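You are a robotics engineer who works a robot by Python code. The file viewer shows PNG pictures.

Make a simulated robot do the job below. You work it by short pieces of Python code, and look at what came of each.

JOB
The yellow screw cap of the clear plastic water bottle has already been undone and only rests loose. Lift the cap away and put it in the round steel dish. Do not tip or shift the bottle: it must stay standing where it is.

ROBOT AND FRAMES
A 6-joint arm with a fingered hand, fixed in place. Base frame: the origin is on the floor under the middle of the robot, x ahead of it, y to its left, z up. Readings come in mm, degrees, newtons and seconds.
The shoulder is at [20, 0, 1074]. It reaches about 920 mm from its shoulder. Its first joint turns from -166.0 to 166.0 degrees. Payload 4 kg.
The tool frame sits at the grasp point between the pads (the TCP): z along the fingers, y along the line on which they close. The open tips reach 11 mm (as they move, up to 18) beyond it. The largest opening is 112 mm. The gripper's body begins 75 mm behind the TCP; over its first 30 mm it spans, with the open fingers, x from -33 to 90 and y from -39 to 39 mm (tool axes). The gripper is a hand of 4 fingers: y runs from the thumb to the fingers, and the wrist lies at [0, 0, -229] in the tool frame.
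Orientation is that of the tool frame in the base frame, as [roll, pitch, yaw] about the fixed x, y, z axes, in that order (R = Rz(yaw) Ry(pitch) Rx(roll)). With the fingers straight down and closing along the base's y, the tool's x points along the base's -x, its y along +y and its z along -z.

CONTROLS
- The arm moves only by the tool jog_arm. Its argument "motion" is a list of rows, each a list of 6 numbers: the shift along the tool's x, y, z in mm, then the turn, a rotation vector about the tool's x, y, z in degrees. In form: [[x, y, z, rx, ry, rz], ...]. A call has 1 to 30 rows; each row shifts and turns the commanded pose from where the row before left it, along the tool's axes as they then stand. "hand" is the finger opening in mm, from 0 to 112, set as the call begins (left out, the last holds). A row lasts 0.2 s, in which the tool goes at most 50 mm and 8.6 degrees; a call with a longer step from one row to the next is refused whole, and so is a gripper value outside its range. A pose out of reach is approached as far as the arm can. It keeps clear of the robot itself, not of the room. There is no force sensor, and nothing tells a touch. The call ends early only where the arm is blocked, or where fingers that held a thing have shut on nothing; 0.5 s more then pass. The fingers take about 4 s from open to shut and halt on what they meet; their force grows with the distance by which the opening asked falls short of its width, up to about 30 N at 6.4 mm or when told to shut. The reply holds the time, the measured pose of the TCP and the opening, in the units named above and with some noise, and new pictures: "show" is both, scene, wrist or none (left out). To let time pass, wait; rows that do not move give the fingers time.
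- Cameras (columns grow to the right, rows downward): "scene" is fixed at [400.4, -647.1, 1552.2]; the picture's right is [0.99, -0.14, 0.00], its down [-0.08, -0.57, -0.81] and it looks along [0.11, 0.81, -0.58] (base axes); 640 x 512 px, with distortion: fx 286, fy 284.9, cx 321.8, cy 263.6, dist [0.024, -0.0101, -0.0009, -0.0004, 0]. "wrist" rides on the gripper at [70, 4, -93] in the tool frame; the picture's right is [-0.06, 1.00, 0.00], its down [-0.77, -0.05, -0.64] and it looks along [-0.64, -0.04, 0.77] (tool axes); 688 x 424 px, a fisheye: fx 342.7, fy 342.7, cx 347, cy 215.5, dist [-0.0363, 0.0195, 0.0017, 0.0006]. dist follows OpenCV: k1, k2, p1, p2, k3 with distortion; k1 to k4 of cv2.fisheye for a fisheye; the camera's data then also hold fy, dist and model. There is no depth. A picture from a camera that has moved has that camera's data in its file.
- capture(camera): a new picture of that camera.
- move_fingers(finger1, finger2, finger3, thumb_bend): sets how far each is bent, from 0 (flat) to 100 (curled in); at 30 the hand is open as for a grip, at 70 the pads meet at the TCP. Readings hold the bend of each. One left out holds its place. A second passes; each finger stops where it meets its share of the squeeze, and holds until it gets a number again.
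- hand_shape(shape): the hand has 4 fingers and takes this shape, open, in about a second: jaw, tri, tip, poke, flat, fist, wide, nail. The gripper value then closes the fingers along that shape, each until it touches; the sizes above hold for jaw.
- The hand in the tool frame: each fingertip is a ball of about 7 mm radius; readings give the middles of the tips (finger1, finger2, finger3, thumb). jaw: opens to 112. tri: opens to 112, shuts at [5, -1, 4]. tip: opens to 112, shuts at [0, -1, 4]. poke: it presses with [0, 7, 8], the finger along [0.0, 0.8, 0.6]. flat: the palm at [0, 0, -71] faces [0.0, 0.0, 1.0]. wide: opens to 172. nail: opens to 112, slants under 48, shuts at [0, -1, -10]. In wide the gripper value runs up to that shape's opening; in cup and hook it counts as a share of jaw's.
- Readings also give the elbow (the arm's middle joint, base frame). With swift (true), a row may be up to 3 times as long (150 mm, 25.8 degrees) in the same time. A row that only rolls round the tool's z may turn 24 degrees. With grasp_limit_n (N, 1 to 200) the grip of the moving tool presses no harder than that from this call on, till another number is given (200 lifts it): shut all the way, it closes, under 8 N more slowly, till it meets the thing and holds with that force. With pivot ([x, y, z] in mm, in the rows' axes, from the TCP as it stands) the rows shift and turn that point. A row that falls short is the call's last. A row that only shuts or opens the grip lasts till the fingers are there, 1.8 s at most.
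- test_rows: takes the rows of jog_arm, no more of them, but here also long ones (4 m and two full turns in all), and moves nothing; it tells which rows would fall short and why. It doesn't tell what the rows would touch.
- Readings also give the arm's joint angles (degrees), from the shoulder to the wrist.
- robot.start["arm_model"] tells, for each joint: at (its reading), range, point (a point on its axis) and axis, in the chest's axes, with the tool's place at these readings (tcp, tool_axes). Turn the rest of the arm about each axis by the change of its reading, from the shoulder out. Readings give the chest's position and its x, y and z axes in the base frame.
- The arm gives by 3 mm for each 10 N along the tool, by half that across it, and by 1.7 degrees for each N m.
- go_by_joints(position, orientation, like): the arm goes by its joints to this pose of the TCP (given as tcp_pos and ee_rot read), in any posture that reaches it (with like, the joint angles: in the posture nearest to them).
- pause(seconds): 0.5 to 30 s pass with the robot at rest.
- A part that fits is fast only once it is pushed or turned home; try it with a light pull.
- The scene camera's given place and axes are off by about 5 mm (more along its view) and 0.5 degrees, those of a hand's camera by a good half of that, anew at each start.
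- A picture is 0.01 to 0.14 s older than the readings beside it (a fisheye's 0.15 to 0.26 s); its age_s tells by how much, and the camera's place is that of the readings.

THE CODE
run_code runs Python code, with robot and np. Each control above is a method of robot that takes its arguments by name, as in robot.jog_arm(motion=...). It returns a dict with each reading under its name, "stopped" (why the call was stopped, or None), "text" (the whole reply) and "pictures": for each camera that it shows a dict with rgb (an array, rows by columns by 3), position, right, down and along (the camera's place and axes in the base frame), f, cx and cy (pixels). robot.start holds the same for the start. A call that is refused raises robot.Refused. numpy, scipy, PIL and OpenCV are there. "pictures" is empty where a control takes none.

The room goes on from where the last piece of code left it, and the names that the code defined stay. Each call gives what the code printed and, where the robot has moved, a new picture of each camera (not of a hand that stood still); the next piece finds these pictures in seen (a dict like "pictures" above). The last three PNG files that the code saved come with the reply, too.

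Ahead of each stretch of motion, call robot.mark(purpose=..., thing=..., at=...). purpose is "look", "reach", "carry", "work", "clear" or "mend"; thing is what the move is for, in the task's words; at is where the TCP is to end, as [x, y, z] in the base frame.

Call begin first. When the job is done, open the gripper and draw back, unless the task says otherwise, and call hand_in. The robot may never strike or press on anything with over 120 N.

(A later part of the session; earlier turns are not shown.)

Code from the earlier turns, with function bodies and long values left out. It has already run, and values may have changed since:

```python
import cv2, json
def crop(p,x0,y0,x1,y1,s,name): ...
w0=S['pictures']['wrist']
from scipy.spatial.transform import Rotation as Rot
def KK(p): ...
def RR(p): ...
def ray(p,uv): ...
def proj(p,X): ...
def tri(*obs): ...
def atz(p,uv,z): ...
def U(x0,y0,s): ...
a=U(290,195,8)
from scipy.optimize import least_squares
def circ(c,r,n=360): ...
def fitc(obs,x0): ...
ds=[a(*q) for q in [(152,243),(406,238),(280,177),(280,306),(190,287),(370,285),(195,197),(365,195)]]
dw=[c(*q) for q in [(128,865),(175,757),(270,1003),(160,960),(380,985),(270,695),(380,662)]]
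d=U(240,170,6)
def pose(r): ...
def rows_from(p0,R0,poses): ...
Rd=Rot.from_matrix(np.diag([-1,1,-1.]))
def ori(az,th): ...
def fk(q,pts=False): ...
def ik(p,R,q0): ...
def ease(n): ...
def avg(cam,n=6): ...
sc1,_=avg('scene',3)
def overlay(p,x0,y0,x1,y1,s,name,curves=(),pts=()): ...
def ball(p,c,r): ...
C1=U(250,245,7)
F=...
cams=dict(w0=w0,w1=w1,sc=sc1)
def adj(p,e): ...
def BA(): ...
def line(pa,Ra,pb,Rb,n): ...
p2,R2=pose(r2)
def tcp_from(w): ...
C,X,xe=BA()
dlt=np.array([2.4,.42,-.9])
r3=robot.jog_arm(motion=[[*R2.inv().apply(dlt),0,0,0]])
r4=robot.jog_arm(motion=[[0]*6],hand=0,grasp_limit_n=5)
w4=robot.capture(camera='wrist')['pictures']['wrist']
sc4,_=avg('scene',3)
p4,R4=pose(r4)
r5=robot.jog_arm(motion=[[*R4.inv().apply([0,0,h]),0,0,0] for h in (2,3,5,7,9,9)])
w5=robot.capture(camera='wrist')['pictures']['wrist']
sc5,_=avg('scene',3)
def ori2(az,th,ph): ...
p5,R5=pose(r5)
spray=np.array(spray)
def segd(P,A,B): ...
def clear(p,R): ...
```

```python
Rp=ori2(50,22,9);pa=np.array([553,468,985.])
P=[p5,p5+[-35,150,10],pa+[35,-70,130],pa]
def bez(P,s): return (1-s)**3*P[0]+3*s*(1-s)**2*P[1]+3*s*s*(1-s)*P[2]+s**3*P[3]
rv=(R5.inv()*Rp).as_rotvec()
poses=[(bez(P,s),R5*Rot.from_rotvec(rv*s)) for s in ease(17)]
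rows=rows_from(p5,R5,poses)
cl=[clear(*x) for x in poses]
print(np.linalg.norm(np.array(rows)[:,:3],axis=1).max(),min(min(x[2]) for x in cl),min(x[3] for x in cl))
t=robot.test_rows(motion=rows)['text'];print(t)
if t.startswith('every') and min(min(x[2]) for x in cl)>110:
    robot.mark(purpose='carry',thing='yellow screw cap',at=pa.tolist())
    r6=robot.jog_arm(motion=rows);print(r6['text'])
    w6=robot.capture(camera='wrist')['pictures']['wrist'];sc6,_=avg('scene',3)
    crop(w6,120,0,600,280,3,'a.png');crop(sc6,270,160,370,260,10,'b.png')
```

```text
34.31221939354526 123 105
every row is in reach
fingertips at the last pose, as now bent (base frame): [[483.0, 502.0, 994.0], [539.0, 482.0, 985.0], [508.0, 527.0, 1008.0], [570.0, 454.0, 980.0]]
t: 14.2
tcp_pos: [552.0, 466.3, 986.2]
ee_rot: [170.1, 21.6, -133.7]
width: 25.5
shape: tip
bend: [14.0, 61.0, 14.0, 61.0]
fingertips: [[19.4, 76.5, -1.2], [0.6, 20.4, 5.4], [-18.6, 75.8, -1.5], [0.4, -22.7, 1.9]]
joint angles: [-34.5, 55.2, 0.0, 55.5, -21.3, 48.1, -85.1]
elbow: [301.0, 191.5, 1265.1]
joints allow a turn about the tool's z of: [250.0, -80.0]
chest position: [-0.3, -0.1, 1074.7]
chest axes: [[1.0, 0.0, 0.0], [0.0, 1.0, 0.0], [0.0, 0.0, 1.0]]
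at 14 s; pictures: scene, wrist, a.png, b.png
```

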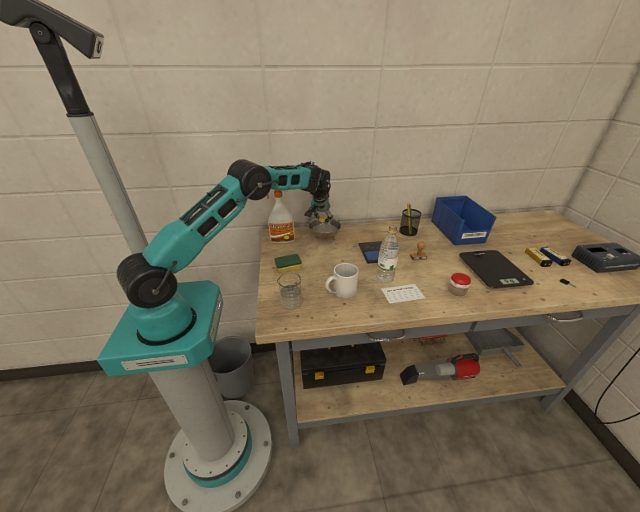

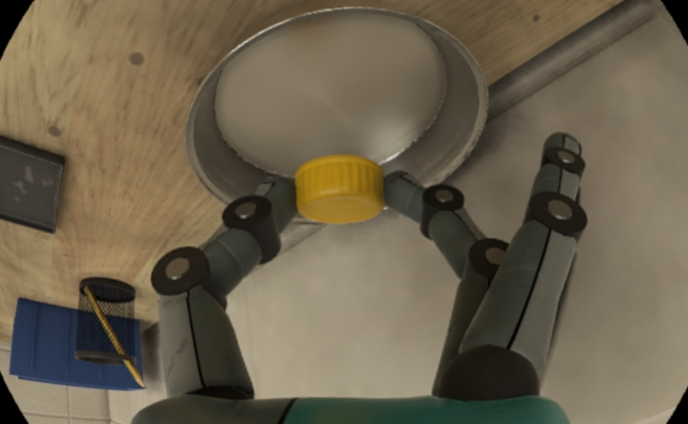

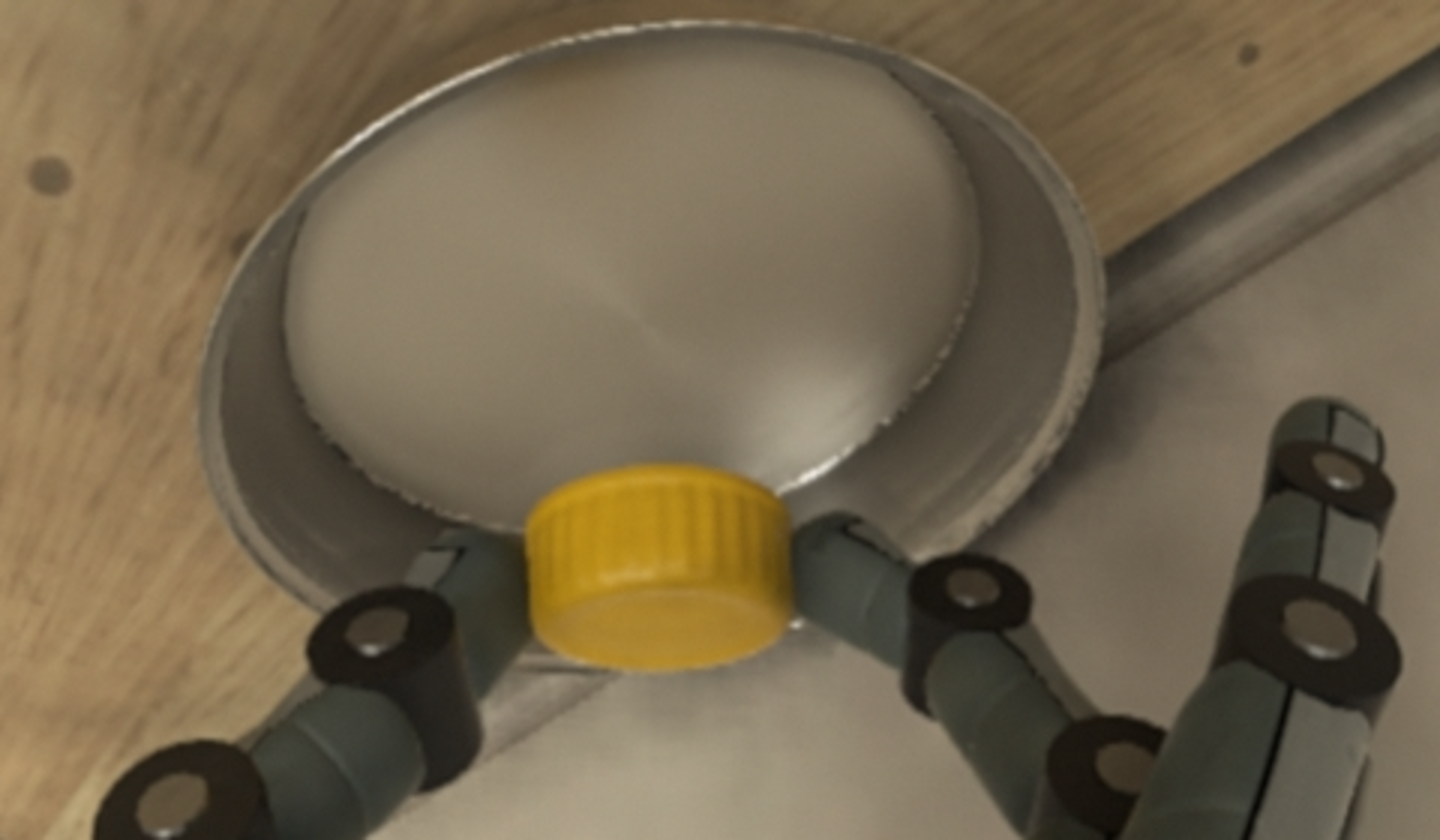

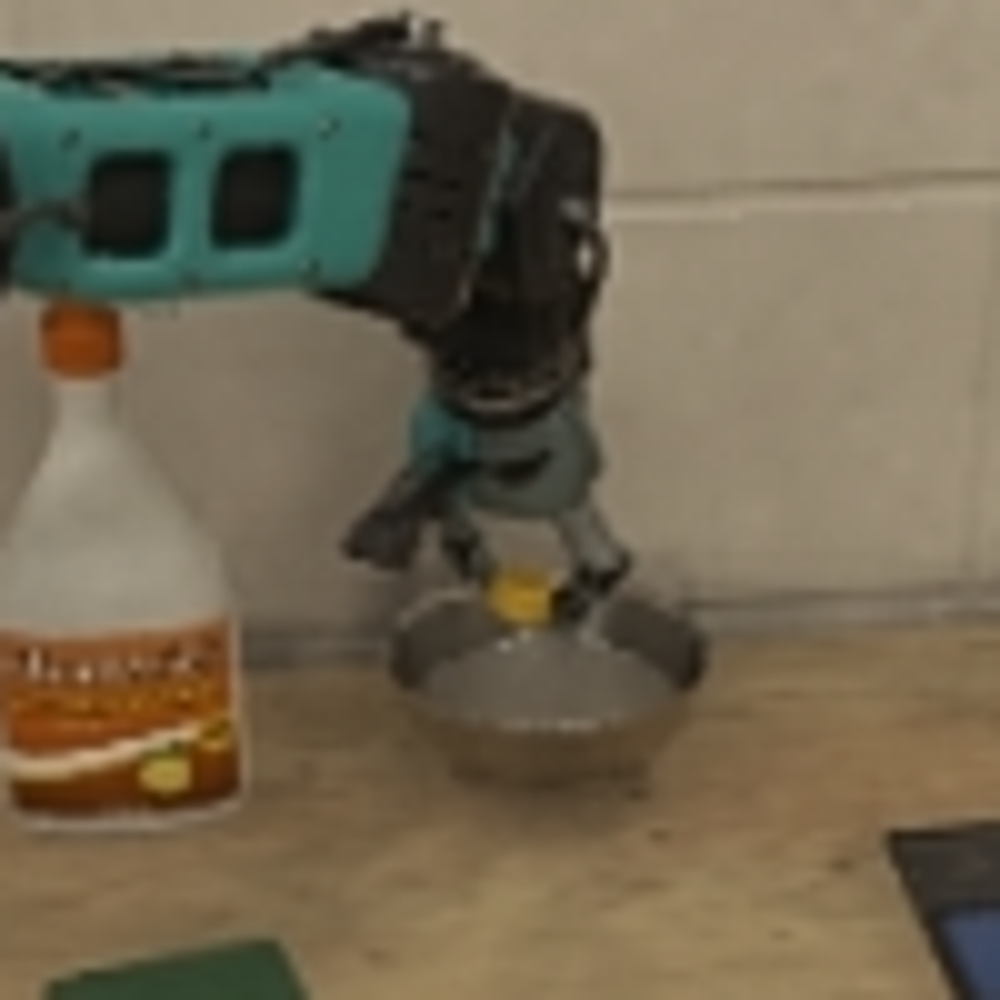

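```python
W6=adj(w6,xe[:6]);D6=U(120,0,3)
rim=[D6(*q) for q in [(198,410),(215,310),(290,197),(380,120),(500,58),(700,19),(900,52),(1020,130),(1085,215),(1107,310),(1085,405),(1000,525),(215,495),(270,575)]]
fl=[D6(*q) for q in [(302,215),(285,310),(310,415),(380,485),(470,522),(810,478),(880,428),(945,355),(980,250),(950,140),(895,75)]]
dish,e=fitc([(C['sc'],ds),(C['w0'],dw),(W6,rim)],[568,494,939,74]);print(dish,e)
for z in (904,906,908,910,912,914):
    Q=np.array([atz(W6,q,z) for q in fl])[:,:2]
    r=least_squares(lambda x:np.linalg.norm(Q-x[:2],axis=1)-x[2],[568,494,60]);print(z,r.x.round(1),r.fun.std().round(2),atz(W6,D6(640,320),z))
print('knot',tri((W6,D6(50,176)),(C['w0'],C1(1076,32)),(C['sc'],a(512,410))))
print('lid',tri((W6,(66,157)),(C['w0'],C1(1110,82))),X['lid2'],tri((W6,(54,233)),(C['w0'],C1(1095,300))),X['lid1'])
p6,R6=pose(r6);print(tcp_from(w6)[0])
capt=R4.inv().apply(np.array([735.7,125.9,1115.])-p4);print('cap in tool',capt)
up=R4.inv().apply([0,0,1]);print('cap tilt',np.degrees(np.arccos(R6.apply(up)[2])))
for n,v in dict(cap=capt,f1=[19,41,5],f3=[-19,41,5],th=[0,-22.7,2],tho=[0,-29.5,2.8]).items(): print(n,R6.apply(v).round(1))
```

```text
[565.9 492.9 943.2  75.1] [1.  0.3 0.3 0.8 0.4 0.4 1.2 0.5 1.1 0.1 0.8 1.  0.5 0.9 0.2 0.6 0.7 0.4
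 0.6 0.9 0.9 0.2 1.9 1.  0.5 0.9 2.7 0.8 0.5]
904 [571.7 500.7  68.6] 0.31 [570.9 499.2 904. ]
906 [570.6 499.1  67.7] 0.34 [569.8 497.6 906. ]
908 [569.5 497.5  66.8] 0.32 [568.8 496.1 908. ]
910 [568.4 496.   65.8] 0.3 [567.7 494.5 910. ]
912 [567.3 494.4  64.9] 0.3 [566.6 493.  912. ]
914 [566.2 492.9  63.9] 0.31 [565.5 491.5 914. ]
knot (array([665.7, 375.1, 880.4]), [42.5, 29.1, 16.6])
lid (array([705.2, 368.9, 896.8]), [0.5, 0.5]) [695.6 367.4 906.9] (array([808.7, 369.3, 907.6]), [0.2, 0.2]) [803.6 368.1 910.1]
[552.5440114  466.78277069 988.57105063]
cap in tool [-0.59647141 -1.33210411  2.54552951]
cap tilt 12.368417035482258
cap [ 1.7  0.5 -2.3]
f1 [-42.6  15.2  -5. ]
f3 [-18.2  40.7   9. ]
th [ 17.4 -13.6  -5.5]
tho [ 22.7 -17.7  -7.3]
at 14 s; pictures: none, as the robot has not moved
```

```python
def blob(p,uv,r=3):
    g=p['rgb'].astype(float).mean(2);u,v=np.round(uv).astype(int)
    g2=cv2.GaussianBlur(g,(0,0),max(.8,r/4));w=g2[v-r:v+r+1,u-r:u+r+1];j,i=np.unravel_index(w.argmin(),w.shape);u+=i-r;v+=j-r
    w=g[v-r:v+r+1,u-r:u+r+1];w=np.clip(np.percentile(w,60)-w,0,None);w=np.clip(w-.3*w.max(),0,None);yy,xx=np.mgrid[-r:r+1,-r:r+1]
    return (u+(w*xx).sum()/w.sum(),v+(w*yy).sum()/w.sum())
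cams['w6']=w6
for n,uv,r_ in (('n1',(136.5,58.5),11),('n2',(54,131),8),('n3',(535.7,17.4),6)):
    u6=blob(w6,uv,r_);Q=atz(W6,u6,905.5)
    F[n]=dict(w6=u6,sc=blob(sc1,proj(C['sc'],Q)[0]))
    if n!='n3':F[n]['w0']=blob(w0,proj(C['w0'],Q)[0],4)
    print(n,Q,F[n],proj(C['sc'],Q),proj(C['w0'],Q))
C,X,xe=BA();print({k:X[k] for k in ('n1','n2','n3','k6','card1')})
W6=C['w6'];print(tcp_from(adj(w6,xe[30:36]))[0])
dish,e=fitc([(C['sc'],ds),(C['w0'],dw),(W6,rim)],[568,494,939,74]);print(dish)
for z in (906,908,910,912):
    Q=np.array([atz(W6,q,z) for q in fl])[:,:2]
    r=least_squares(lambda x:np.linalg.norm(Q-x[:2],axis=1)-x[2],[568,494,60]);print(z,r.x.round(1))
```

```text
n1 [598.5 390.7 905.5] {'w6': (np.float64(136.10799455589088), np.float64(58.667080892360495)), 'sc': (np.float64(331.05832011029315), np.float64(237.29810368597663)), 'w0': (np.float64(421.1737313432836), np.float64(223.5665671641791))} [[334.67938674 242.08298243]] [[421.88962547 223.32332695]]
n2 [670.7 357.7 905.5] {'w6': (np.float64(53.994252628162975), np.float64(130.86424929759087)), 'sc': (np.float64(354.51358127872965), np.float64(245.50731299623902)), 'w0': (np.float64(403.7502417015791), np.float64(249.61843377376732))} [[352.66751772 244.97625284]] [[404.50926031 248.64286669]]
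n3 [445.3 532.6 905.5] {'w6': (np.float64(535.8047504563466), np.float64(17.68610035172076)), 'sc': (np.float64(296.6045756808106), np.float64(225.5309531348955))} [[297.21989628 228.48779892]] [[498.86225275 158.41436575]]
cost 41.304719125441935 [ 2.15  0.36 -0.27  0.    0.18  0.01 -1.96 -2.84  0.58 -0.67  0.22 -0.57] known res [-0.5  0.4  0.4 -0.9  0.1 -0.7  1.1 -0.7] cap sd [1.4 0.5 0.9]
{'n1': array([585.4, 390.4, 923.2]), 'n2': array([680.1, 356.6, 898.4]), 'n3': array([449.4, 518.6, 919.7]), 'k6': array([867.3, 377.9, 906.5]), 'card1': array([838.6,   3.8, 905.2])}
[552.38776643 466.78536953 988.82970824]
[566.2 493.9 942.7  75.8]
906 [570.5 499.7  68. ]
908 [569.4 498.1  67. ]
910 [568.3 496.6  66.1]
912 [567.2 495.   65.1]
at 14 s; pictures: none, as the robot has not moved
```

```python
del F['n3'];F['n1']['sc']=a(367,386);F['n2']['sc']=a(512,410)
C,X,xe=BA();print({k:X[k] for k in ('n1','n2','k6','card1','lid2')})
W6=C['w6'];print(tcp_from(adj(w6,xe[30:36]))[0],tcp_from(seen['wrist'])[0],tcp_from(w5)[0],tcp_from(w4)[0])
dish,e=fitc([(C['sc'],ds),(C['w0'],dw),(W6,rim)],[568,494,939,74]);print(dish)
for z in (906,908,910,912):
    Q=np.array([atz(W6,q,z) for q in fl])[:,:2]
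    r=least_squares(lambda x:np.linalg.norm(Q-x[:2],axis=1)-x[2],[568,494,60]);print(z,r.x.round(1))
```

```text
cost 22.901496765216415 [ 1.85  0.5  -0.52  0.1   0.14 -0.01  0.27  1.36 -5.37 -0.32 -0.05 -0.31] known res [-0.2  0.6  0.4 -0.6 -0.  -0.1  1.2  0.3] cap sd [1.4 0.5 0.9]
{'n1': array([601.8, 390.2, 901.4]), 'n2': array([675.2, 356.5, 902.3]), 'k6': array([866.5, 377.7, 905.9]), 'card1': array([837.3,   3.6, 905.3]), 'lid2': array([695.4, 367.4, 906.3])}
[552.62780901 466.69722847 988.64827612] [552.5440114  466.78277069 988.57105063] [ 734.06285557  126.65896819 1152.22688634] [ 732.37624219  126.31182734 1117.41034566]
[565.8 492.3 943.4  75.1]
906 [570.6 498.7  67.8]
908 [569.5 497.1  66.8]
910 [568.4 495.6  65.9]
912 [567.3 494.   65. ]
at 14 s; pictures: none, as the robot has not moved
```

```python
p6e=np.array([552.2,466.5,987.]);pb=np.array([564,485,956.])
robot.mark(purpose='carry',thing='yellow screw cap',at=[565,486,923])
r7=robot.jog_arm(motion=rows_from(p6e,R6,line(p6e,R6,pb,R6,4)));print(r7['tcp_pos'])
r8=robot.move_fingers(finger1=44,finger3=44);print(r8['text'])
w8=robot.capture(camera='wrist')['pictures']['wrist'];sc8,_=avg('scene',3)
crop(sc8,290,190,360,250,14,'b.png')
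```

```text
[564.7, 484.9, 952.8]
t: 16.3
tcp_pos: [565.0, 484.9, 953.1]
ee_rot: [170.1, 21.6, -133.8]
width: 76.9
shape: fingers
bend: [23.0, 60.0, 23.0, 60.0]
fingertips: [[19.1, 69.1, 2.1], [0.6, 20.4, 5.4], [-18.8, 69.1, 1.6], [0.8, -21.2, 2.6]]
joint angles: [-35.2, 61.5, 0.0, 48.1, -21.3, 49.0, -84.1]
elbow: [313.1, 209.5, 1227.3]
chest position: [-0.3, -0.1, 1074.7]
chest axes: [[1.0, 0.0, 0.0], [0.0, 1.0, 0.0], [0.0, 0.0, 1.0]]
at 16 s; pictures: scene, wrist, b.png
```

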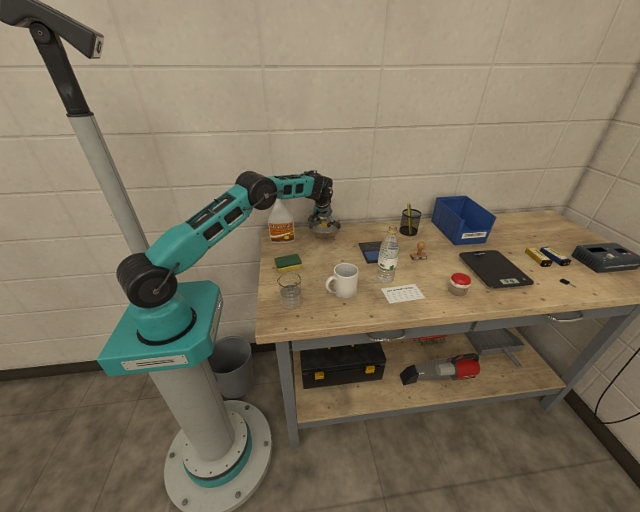

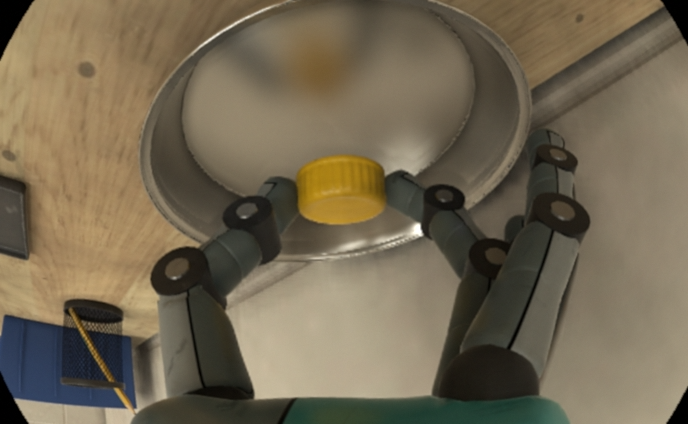

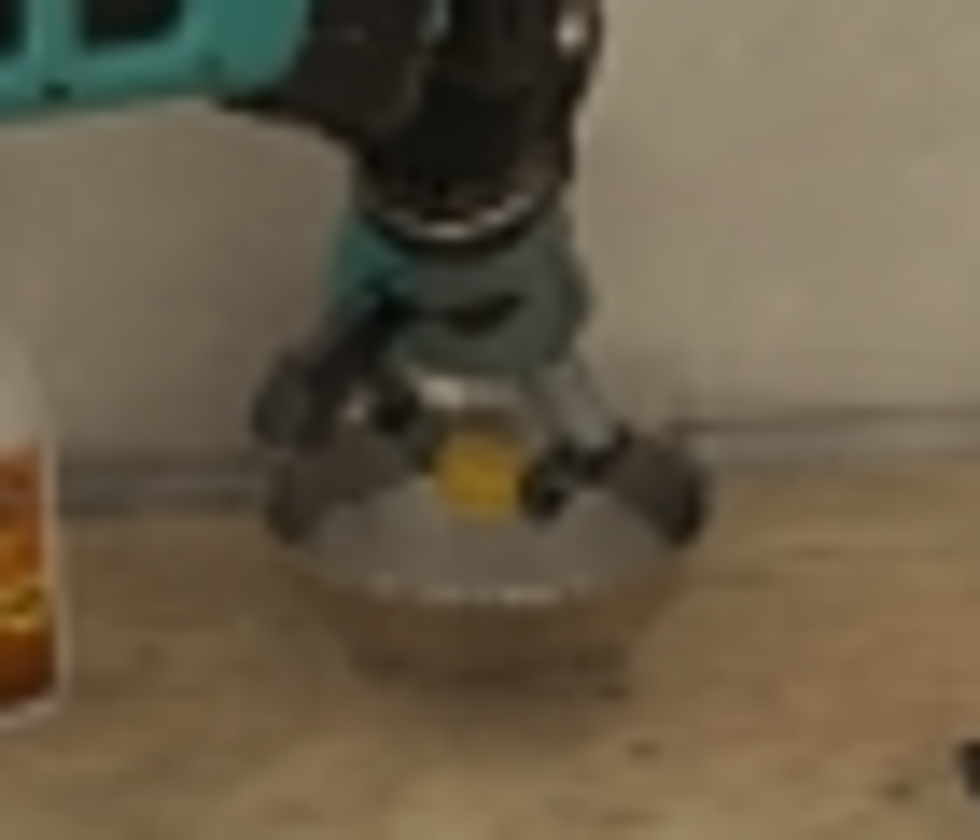

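```python
r9=robot.pause(seconds=0.5);print(r9['text'])
w9=robot.capture(camera='wrist')['pictures']['wrist']
crop(w9,120,0,620,300,3,'a.png')
```

```text
t: 16.8
tcp_pos: [565.0, 484.9, 953.1]
ee_rot: [170.1, 21.6, -133.8]
width: 75.4
shape: fingers
bend: [25.0, 60.0, 25.0, 60.0]
fingertips: [[18.9, 67.1, 2.3], [0.6, 20.4, 5.4], [-19.3, 67.7, 2.0], [0.8, -21.2, 2.6]]
joint angles: [-35.2, 61.5, 0.0, 48.1, -21.3, 49.0, -84.1]
elbow: [313.1, 209.5, 1227.3]
chest position: [-0.3, -0.1, 1074.7]
chest axes: [[1.0, 0.0, 0.0], [0.0, 1.0, 0.0], [0.0, 0.0, 1.0]]
at 17 s; pictures: scene, wrist, a.png
```

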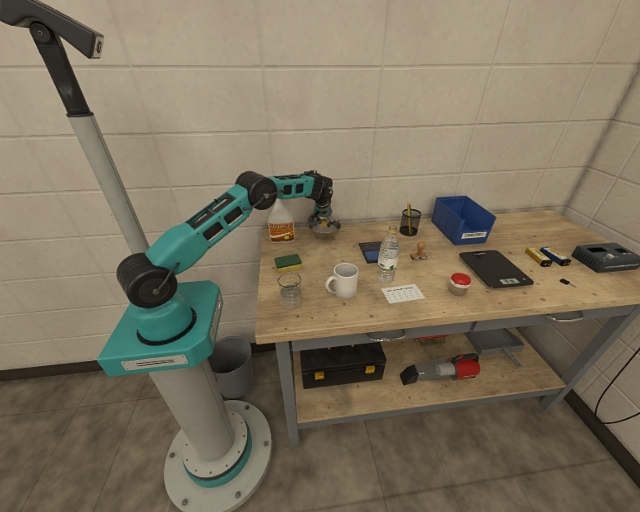

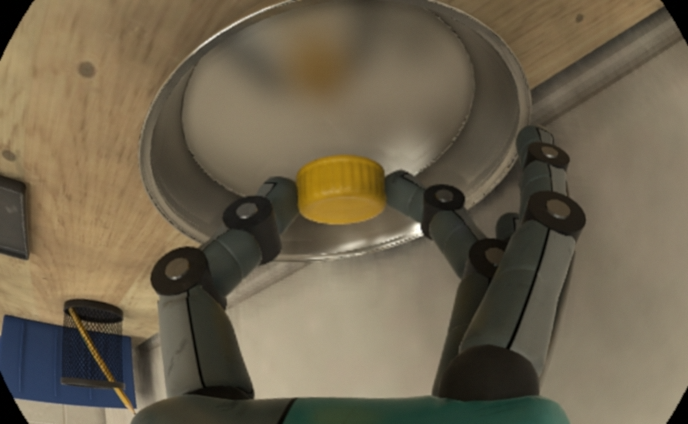

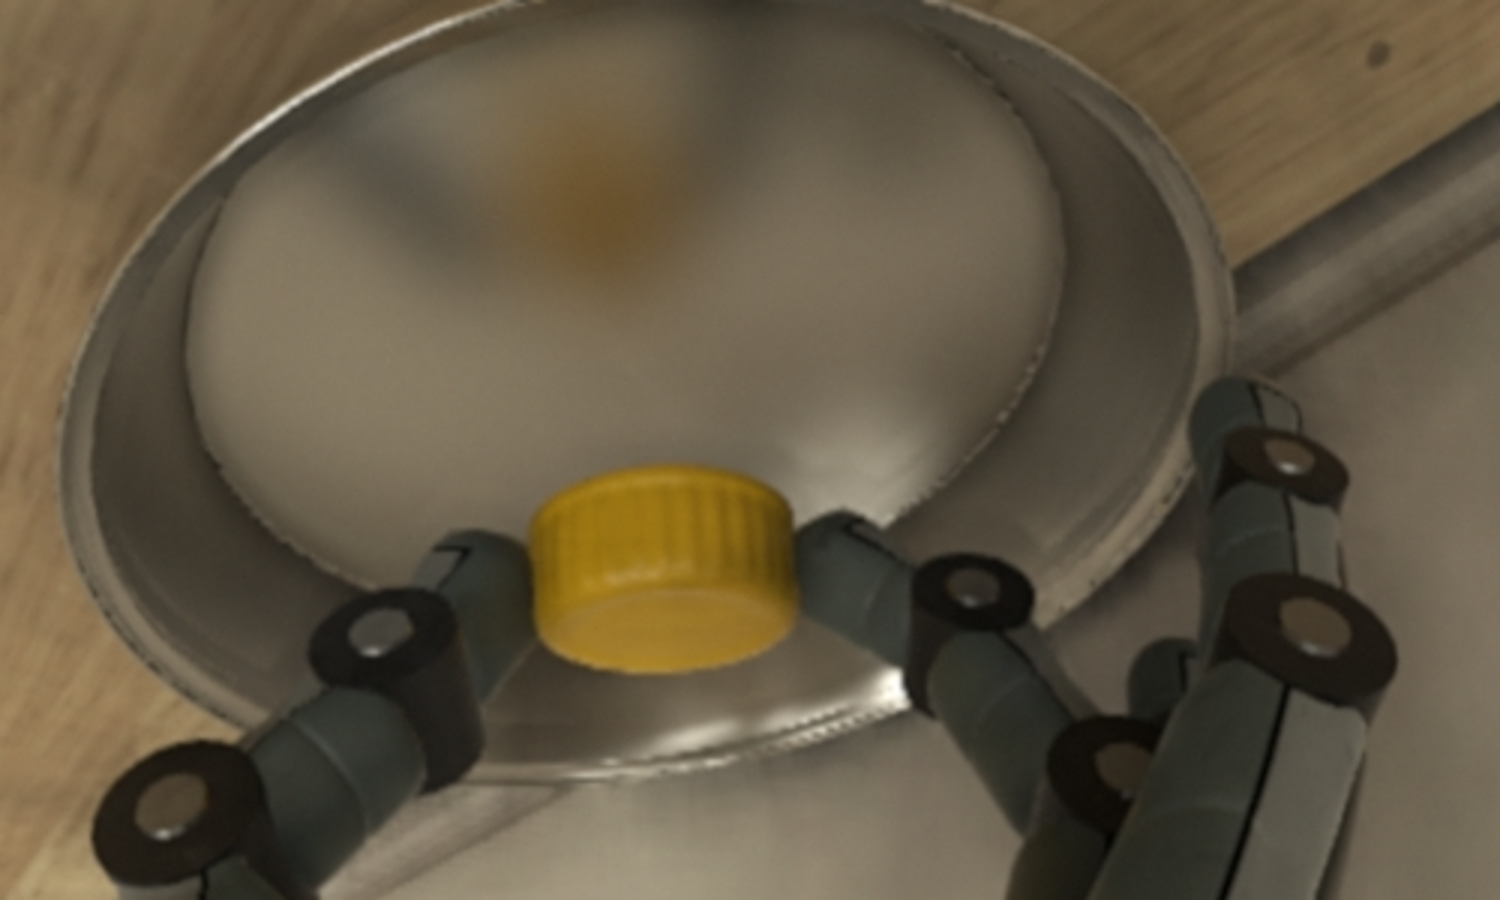

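```python
r9=robot.pause(seconds=1.5);print(r9['text'])
w9=robot.capture(camera='wrist')['pictures']['wrist']
```

```text
t: 18.3
tcp_pos: [565.0, 484.9, 953.1]
ee_rot: [170.1, 21.6, -133.8]
width: 75.4
shape: fingers
bend: [25.0, 60.0, 25.0, 60.0]
fingertips: [[18.9, 67.1, 2.3], [0.6, 20.4, 5.4], [-19.3, 67.7, 2.0], [0.8, -21.2, 2.6]]
joint angles: [-35.2, 61.5, 0.0, 48.1, -21.3, 49.0, -84.1]
elbow: [313.1, 209.5, 1227.3]
chest position: [-0.3, -0.1, 1074.7]
chest axes: [[1.0, 0.0, 0.0], [0.0, 1.0, 0.0], [0.0, 0.0, 1.0]]
at 18 s; pictures: scene, wrist
```

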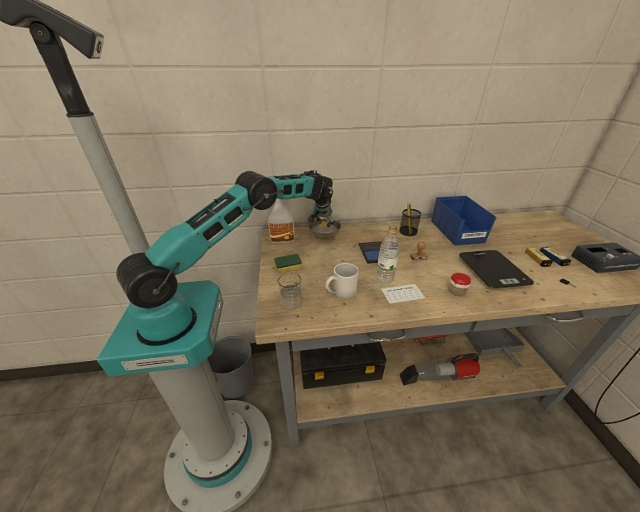

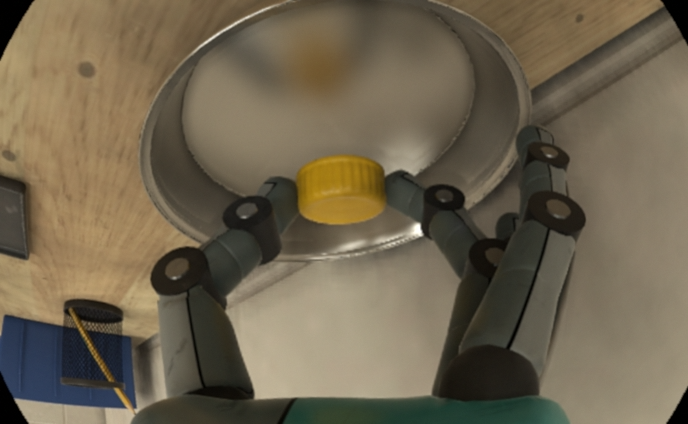

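```python
r9=robot.move_fingers(finger1=44,finger3=44);print(r9['text'])
w9=robot.capture(camera='wrist')['pictures']['wrist']
crop(w9,120,0,620,300,3,'a.png')
```

```text
t: 19.2
tcp_pos: [565.0, 484.9, 953.1]
ee_rot: [170.1, 21.6, -133.8]
width: 71.7
shape: fingers
bend: [29.0, 60.0, 29.0, 60.0]
fingertips: [[19.6, 63.9, 4.4], [0.6, 20.4, 5.4], [-18.7, 64.5, 4.1], [0.8, -21.2, 2.6]]
joint angles: [-35.2, 61.5, 0.0, 48.1, -21.3, 49.0, -84.1]
elbow: [313.1, 209.5, 1227.3]
chest position: [-0.3, -0.1, 1074.7]
chest axes: [[1.0, 0.0, 0.0], [0.0, 1.0, 0.0], [0.0, 0.0, 1.0]]
at 19 s; pictures: scene, wrist, a.png
```

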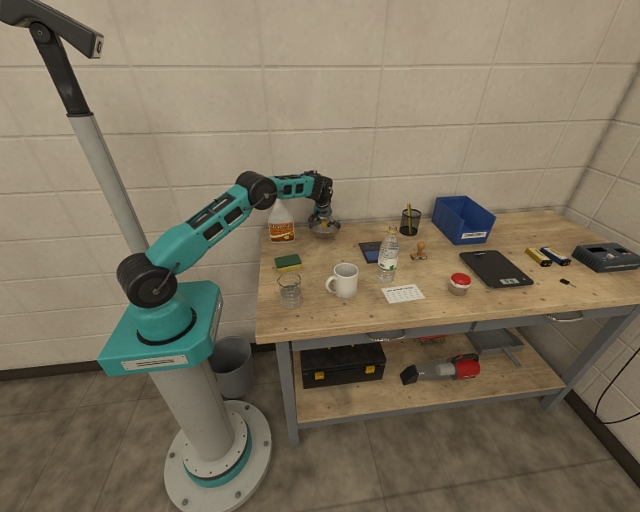

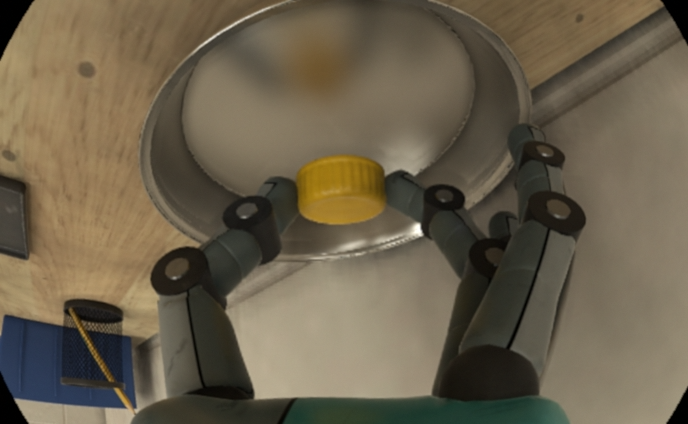

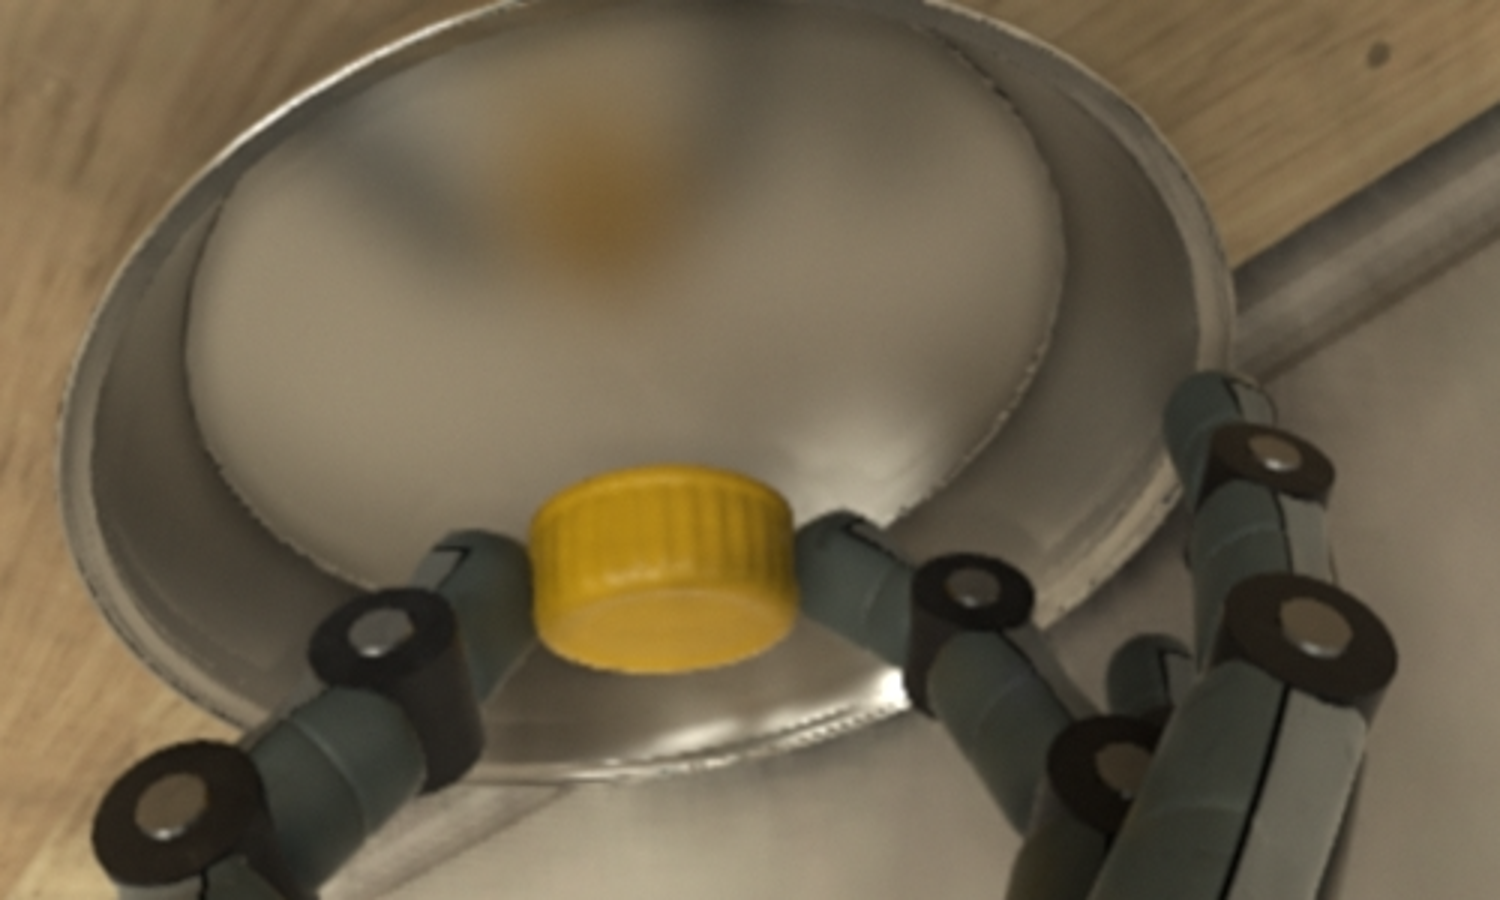

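```python
W9=adj(w9,xe[:6]);p9,R9=tcp_from(w9);print(p9)
rim9=[D6(*q) for q in [(57,450),(80,340),(160,215),(270,118),(400,45),(1020,28),(1130,100),(1200,190),(1234,290),(80,575),(160,675),(600,781),(760,762),(1120,570)]]
fl9=[D6(*q) for q in [(222,205),(187,340),(215,465),(290,545),(370,588),(920,505),(1000,420),(1050,330),(1063,240),(1030,130),(965,55)]]
dish,e=fitc([(C['sc'],ds),(W6,rim),(W9,rim9)],[568,494,939,74]);print(dish,e.max())
print(fitc([(W6,fl),(W9,fl9)],[568,494,910,65]))
print('inner rim',[np.linalg.norm(atz(W9,D6(*q),dish[2]-1)[:2]-dish[:2]).round(1) for q in [(92,450),(1197,320)]])
# mirror image of the cap gives the floor height
cw=p9+R9.apply(capt);o,dd=ray(W9,D6(595,215));t=((cw-o)[:2]@dd[:2])/(dd[:2]@dd[:2]);m=o+dd*t;print('cap',cw,'mirror',m,'floor',(cw[2]+m[2])/2)
def intool(uv,x):
    o,dd=ray(W9,uv);o=R9.inv().apply(o-p9);dd=R9.inv().apply(dd);return (o+dd*(x-o[0])/dd[0]).round(1)
for n,q,x in (('th dip',(380,631),8),('th pip',(172,802),9),('th pip edge',(93,830),9),('f2 dip',(972,587),8),('f2 pip',(1127,768),8),('f1 dip',(1275,455),27),('f1 pip',(1315,628),27.5),('f1 pip edge',(1395,655),27.5)):
    print(n,intool(D6(*q),x))
```

```text
[563.17398365 483.78933589 955.37442121]
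[561.5 485.7 949.1  70.8] 3.7
(array([563.9, 488.8, 917.6,  62.3]), array([0.9, 2.3, 0.2, 0.5, 0.4, 1.1, 0.4, 0.6, 0.6, 0.7, 0.4, 1.4, 0. ,
       0.8, 0.2, 0.2, 0.4, 1.5, 1. , 0.5, 0.4, 0.8]))
inner rim [np.float64(67.4), np.float64(65.7)]
cap [564.88640264 484.31295282 953.04988976] mirror [563.495468   485.36302637 880.88208741] floor 916.9659885834183
th dip [  8.  -29.8 -13.5]
th pip [  9.  -44.8 -38. ]
th pip edge [  9.  -52.5 -41.6]
f2 dip [  8.   31.2 -11.2]
f2 pip [  8.   39.5 -37.6]
f1 dip [ 27.   59.  -17.2]
f1 pip [ 27.5  48.7 -43.4]
f1 pip edge [ 27.5  54.5 -46.9]
at 19 s; pictures: none, as the robot has not moved
```

```python
fw=np.array([np.cos(np.radians(50)),np.sin(np.radians(50)),0]);lf=np.array([-fw[1],fw[0],0])
dl=-5*lf+5*fw
robot.mark(purpose='carry',thing='yellow screw cap',at=[572,485,928])
r10=robot.jog_arm(motion=[[*R6.inv().apply(dl),0,0,0]],grasp_limit_n=12);print(r10['tcp_pos'],r10['bend'],r10['shape'])
if r10['bend'][0]<38:
    r10=robot.move_fingers(finger1=44,finger3=44);print(r10['text'])
w10=robot.capture(camera='wrist')['pictures']['wrist']
crop(w10,120,0,620,300,3,'a.png')
```

```text
[572.4, 485.4, 953.5] [32.0, 60.0, 32.0, 60.0] fingers
t: 20.8
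tcp_pos: [572.3, 485.5, 953.6]
ee_rot: [170.1, 21.6, -133.8]
width: 59.9
shape: fingers
bend: [38.0, 60.0, 38.0, 60.0]
fingertips: [[18.8, 51.4, 4.6], [0.6, 20.4, 5.4], [-19.6, 51.6, 5.0], [0.8, -21.2, 2.6]]
joint angles: [-34.7, 63.1, 0.0, 44.3, -22.6, 51.0, -83.1]
elbow: [322.3, 208.2, 1218.0]
chest position: [-0.3, -0.1, 1074.7]
chest axes: [[1.0, 0.0, 0.0], [0.0, 1.0, 0.0], [0.0, 0.0, 1.0]]
at 21 s; pictures: scene, wrist, a.png
```

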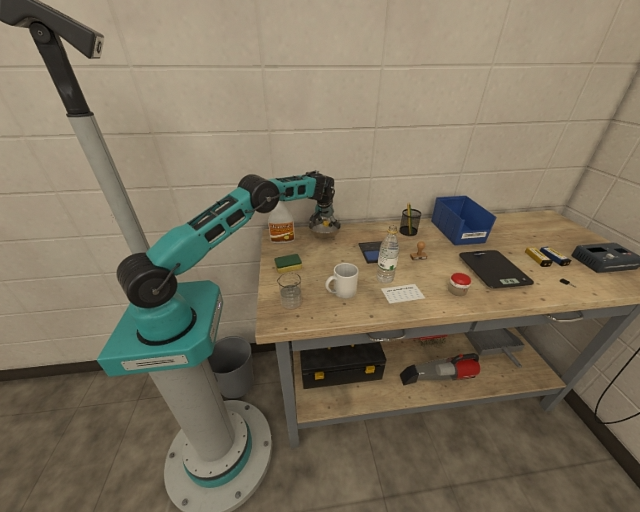

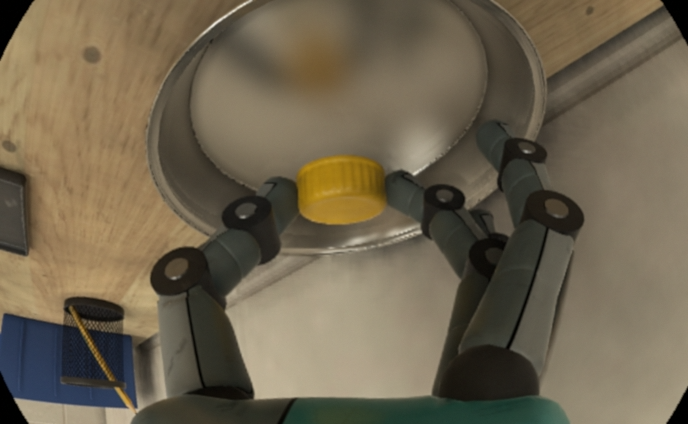

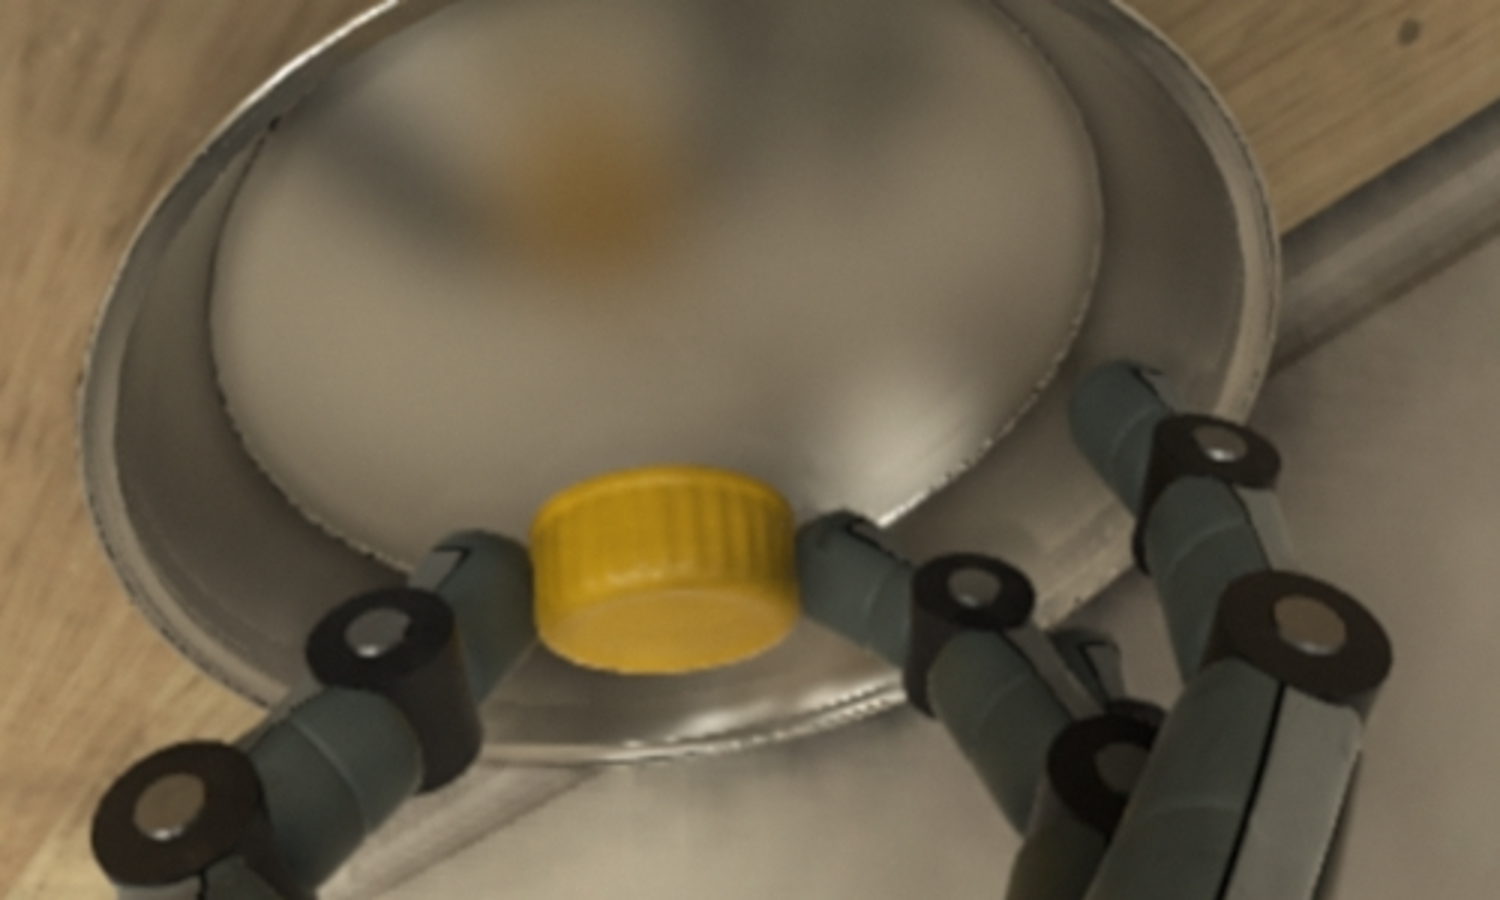

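```python
robot.mark(purpose='carry',thing='yellow screw cap',at=[569,488,929])
dl=4*lf+np.array([0,0,-24.])
r11=robot.jog_arm(motion=[[*R6.inv().apply(dl*s),0,0,0] for s in (.25,.3,.25,.13,.07)]);print(r11['text'])
w11=robot.capture(camera='wrist')['pictures']['wrist'];sc11,_=avg('scene',3)
W11=adj(w11,xe[:6]);p11,R11=tcp_from(w11);print(p11)
crop(w11,120,0,620,330,3,'a.png');crop(sc11,290,190,360,250,14,'b.png')
```

```text
t: 22.1
tcp_pos: [568.7, 489.2, 930.3]
ee_rot: [170.1, 21.6, -133.8]
width: 59.9
shape: fingers
bend: [38.0, 60.0, 38.0, 60.0]
fingertips: [[18.8, 51.4, 4.6], [0.6, 20.4, 5.4], [-19.6, 51.6, 5.0], [0.8, -21.2, 2.6]]
joint angles: [-35.3, 64.1, 0.0, 46.6, -20.8, 47.9, -84.7]
elbow: [317.7, 212.4, 1211.9]
joints allow a turn about the tool's z of: [250.0, -80.0]
chest position: [-0.3, -0.1, 1074.7]
chest axes: [[1.0, 0.0, 0.0], [0.0, 1.0, 0.0], [0.0, 0.0, 1.0]]
[567.93524231 488.95252137 932.15092405]
at 22 s; pictures: scene, wrist, a.png, b.png
```

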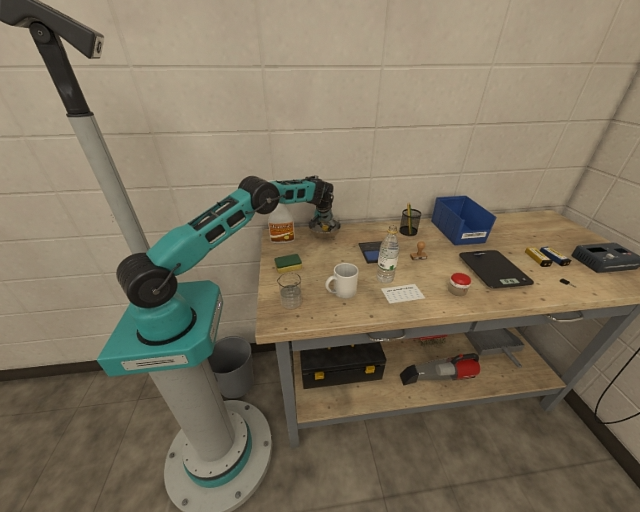

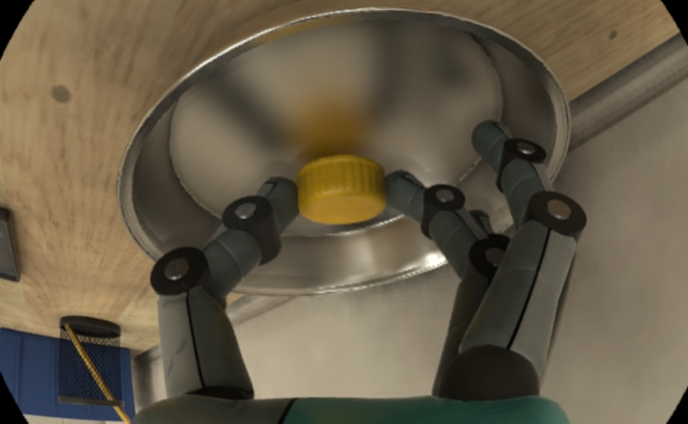

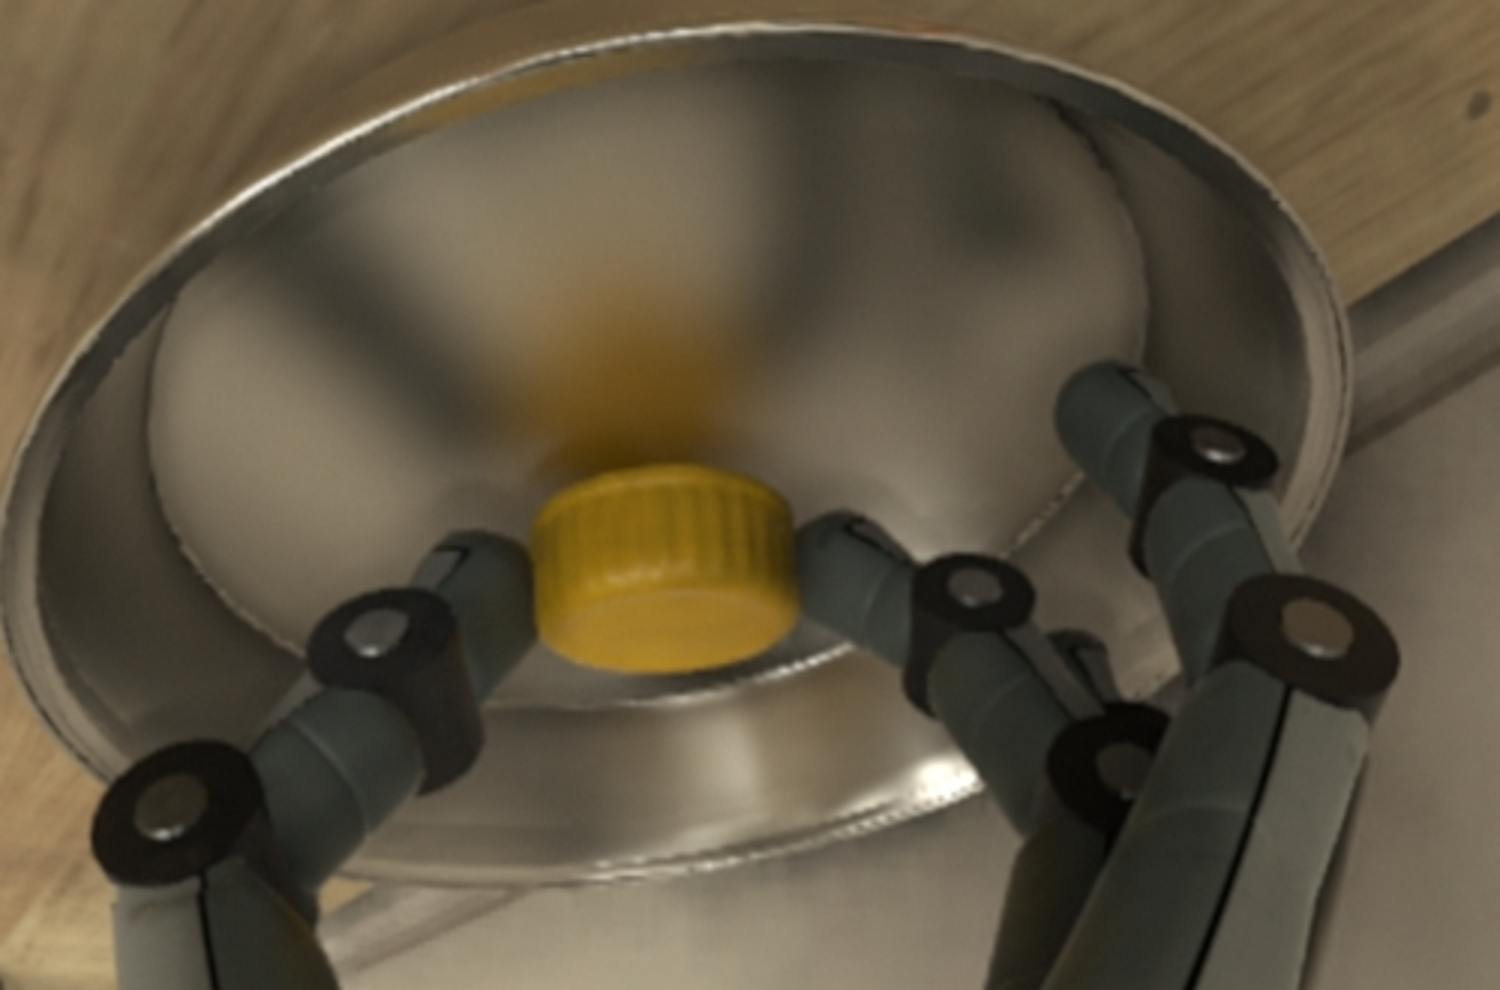

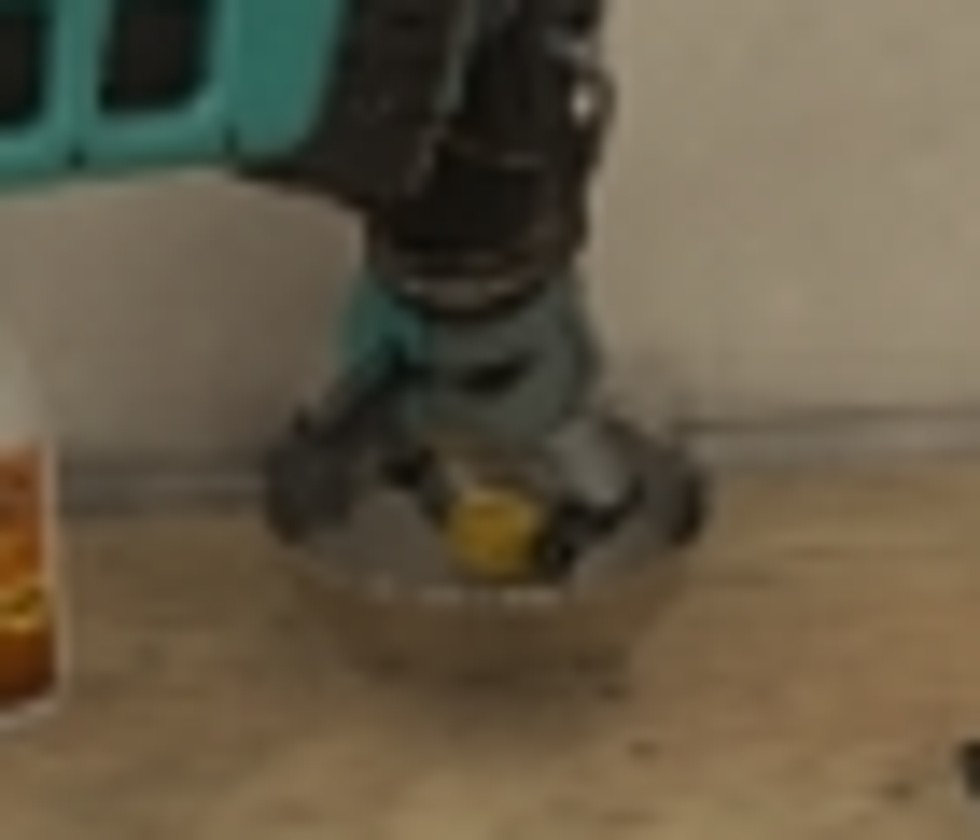

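```python
fl11=[D6(*q) for q in [(175,300),(148,420),(178,540),(240,615),(300,655),(520,706),(660,706),(800,667),(1020,540),(1075,487),(1146,300),(1125,190),(1060,110)]]
print(fitc([(W6,fl),(W11,fl11)],[568,494,910,65]))
for n,v,q in (('cap',capt,(635,380)),('th',[.8,-21.2,2.6],(470,420)),('f1',[19,49.5,4.6],(990,225))):
    cw=p11+R11.apply(v);o,dd=ray(W11,D6(*q));t=((cw-o)[:2]@dd[:2])/(dd[:2]@dd[:2]);m=o+dd*t;print(n,cw.round(1),m.round(1),'floor',(cw[2]+m[2])/2)
```

```text
(array([566.5, 492.8, 912.8,  64.6]), array([0.3, 1.7, 0.2, 0.7, 0.3, 0.8, 0. , 0.3, 0.2, 0.9, 0.4, 0.5, 0.1,
       0.1, 0.2, 0.3, 0.7, 1.8, 0. , 1.5, 0.7, 1. , 1.3, 0.5]))
cap [569.7 489.5 929.8] [567.9 490.8 896.4] floor 913.0914953356084
th [583.7 475.9 926.1] [584.4 475.1 898.9] floor 912.5183713300846
f1 [519.  509.5 928.8] [518.9 509.5 893.7] floor 911.2336219942802
at 22 s; pictures: none, as the robot has not moved
```

```python
Rn=Rot.from_rotvec(-np.radians(2.5)*fw)*R6
print([Rn.apply(v).round(1) for v in ([.8,-21.2,2.6],[19,49.5,4.6])])
pq=np.array(r11['tcp_pos']);pe=pq+[0,0,-5.7]
robot.mark(purpose='carry',thing='yellow screw cap',at=pe.tolist())
r12=robot.jog_arm(motion=rows_from(pq,R6,line(pq,R6,pe,Rn,3)));print(r12['tcp_pos'],r12['stopped'])
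robot.mark(purpose='clear',thing='yellow screw cap',at=pe.tolist())
r13=robot.move_fingers(finger2=53,thumb_bend=54);print(r13['text'])
w13=robot.capture(camera='wrist')['pictures']['wrist']
crop(w13,120,0,620,330,3,'a.png')
```

```text
[array([ 16. , -13.2,  -5.2]), array([-48.9,  20.3,  -5.5])]
[568.1, 488.9, 928.7] None
t: 24.5
tcp_pos: [570.4, 488.2, 930.4]
ee_rot: [173.5, 22.2, -132.6]
width: 62.1
shape: fingers
bend: [44.0, 53.0, 43.0, 54.0]
fingertips: [[18.9, 43.1, 3.8], [0.2, 30.4, 4.6], [-19.4, 43.9, 5.0], [0.3, -31.5, 4.6]]
joint angles: [-36.8, 63.0, 0.0, 48.9, -15.2, 46.5, -88.9]
elbow: [310.2, 218.4, 1218.0]
chest position: [-0.4, -0.3, 1074.7]
chest axes: [[1.0, 0.0, 0.0001], [0.0, 1.0, 0.0002], [-0.0001, -0.0002, 1.0]]
at 24 s; pictures: scene, wrist, a.png
```

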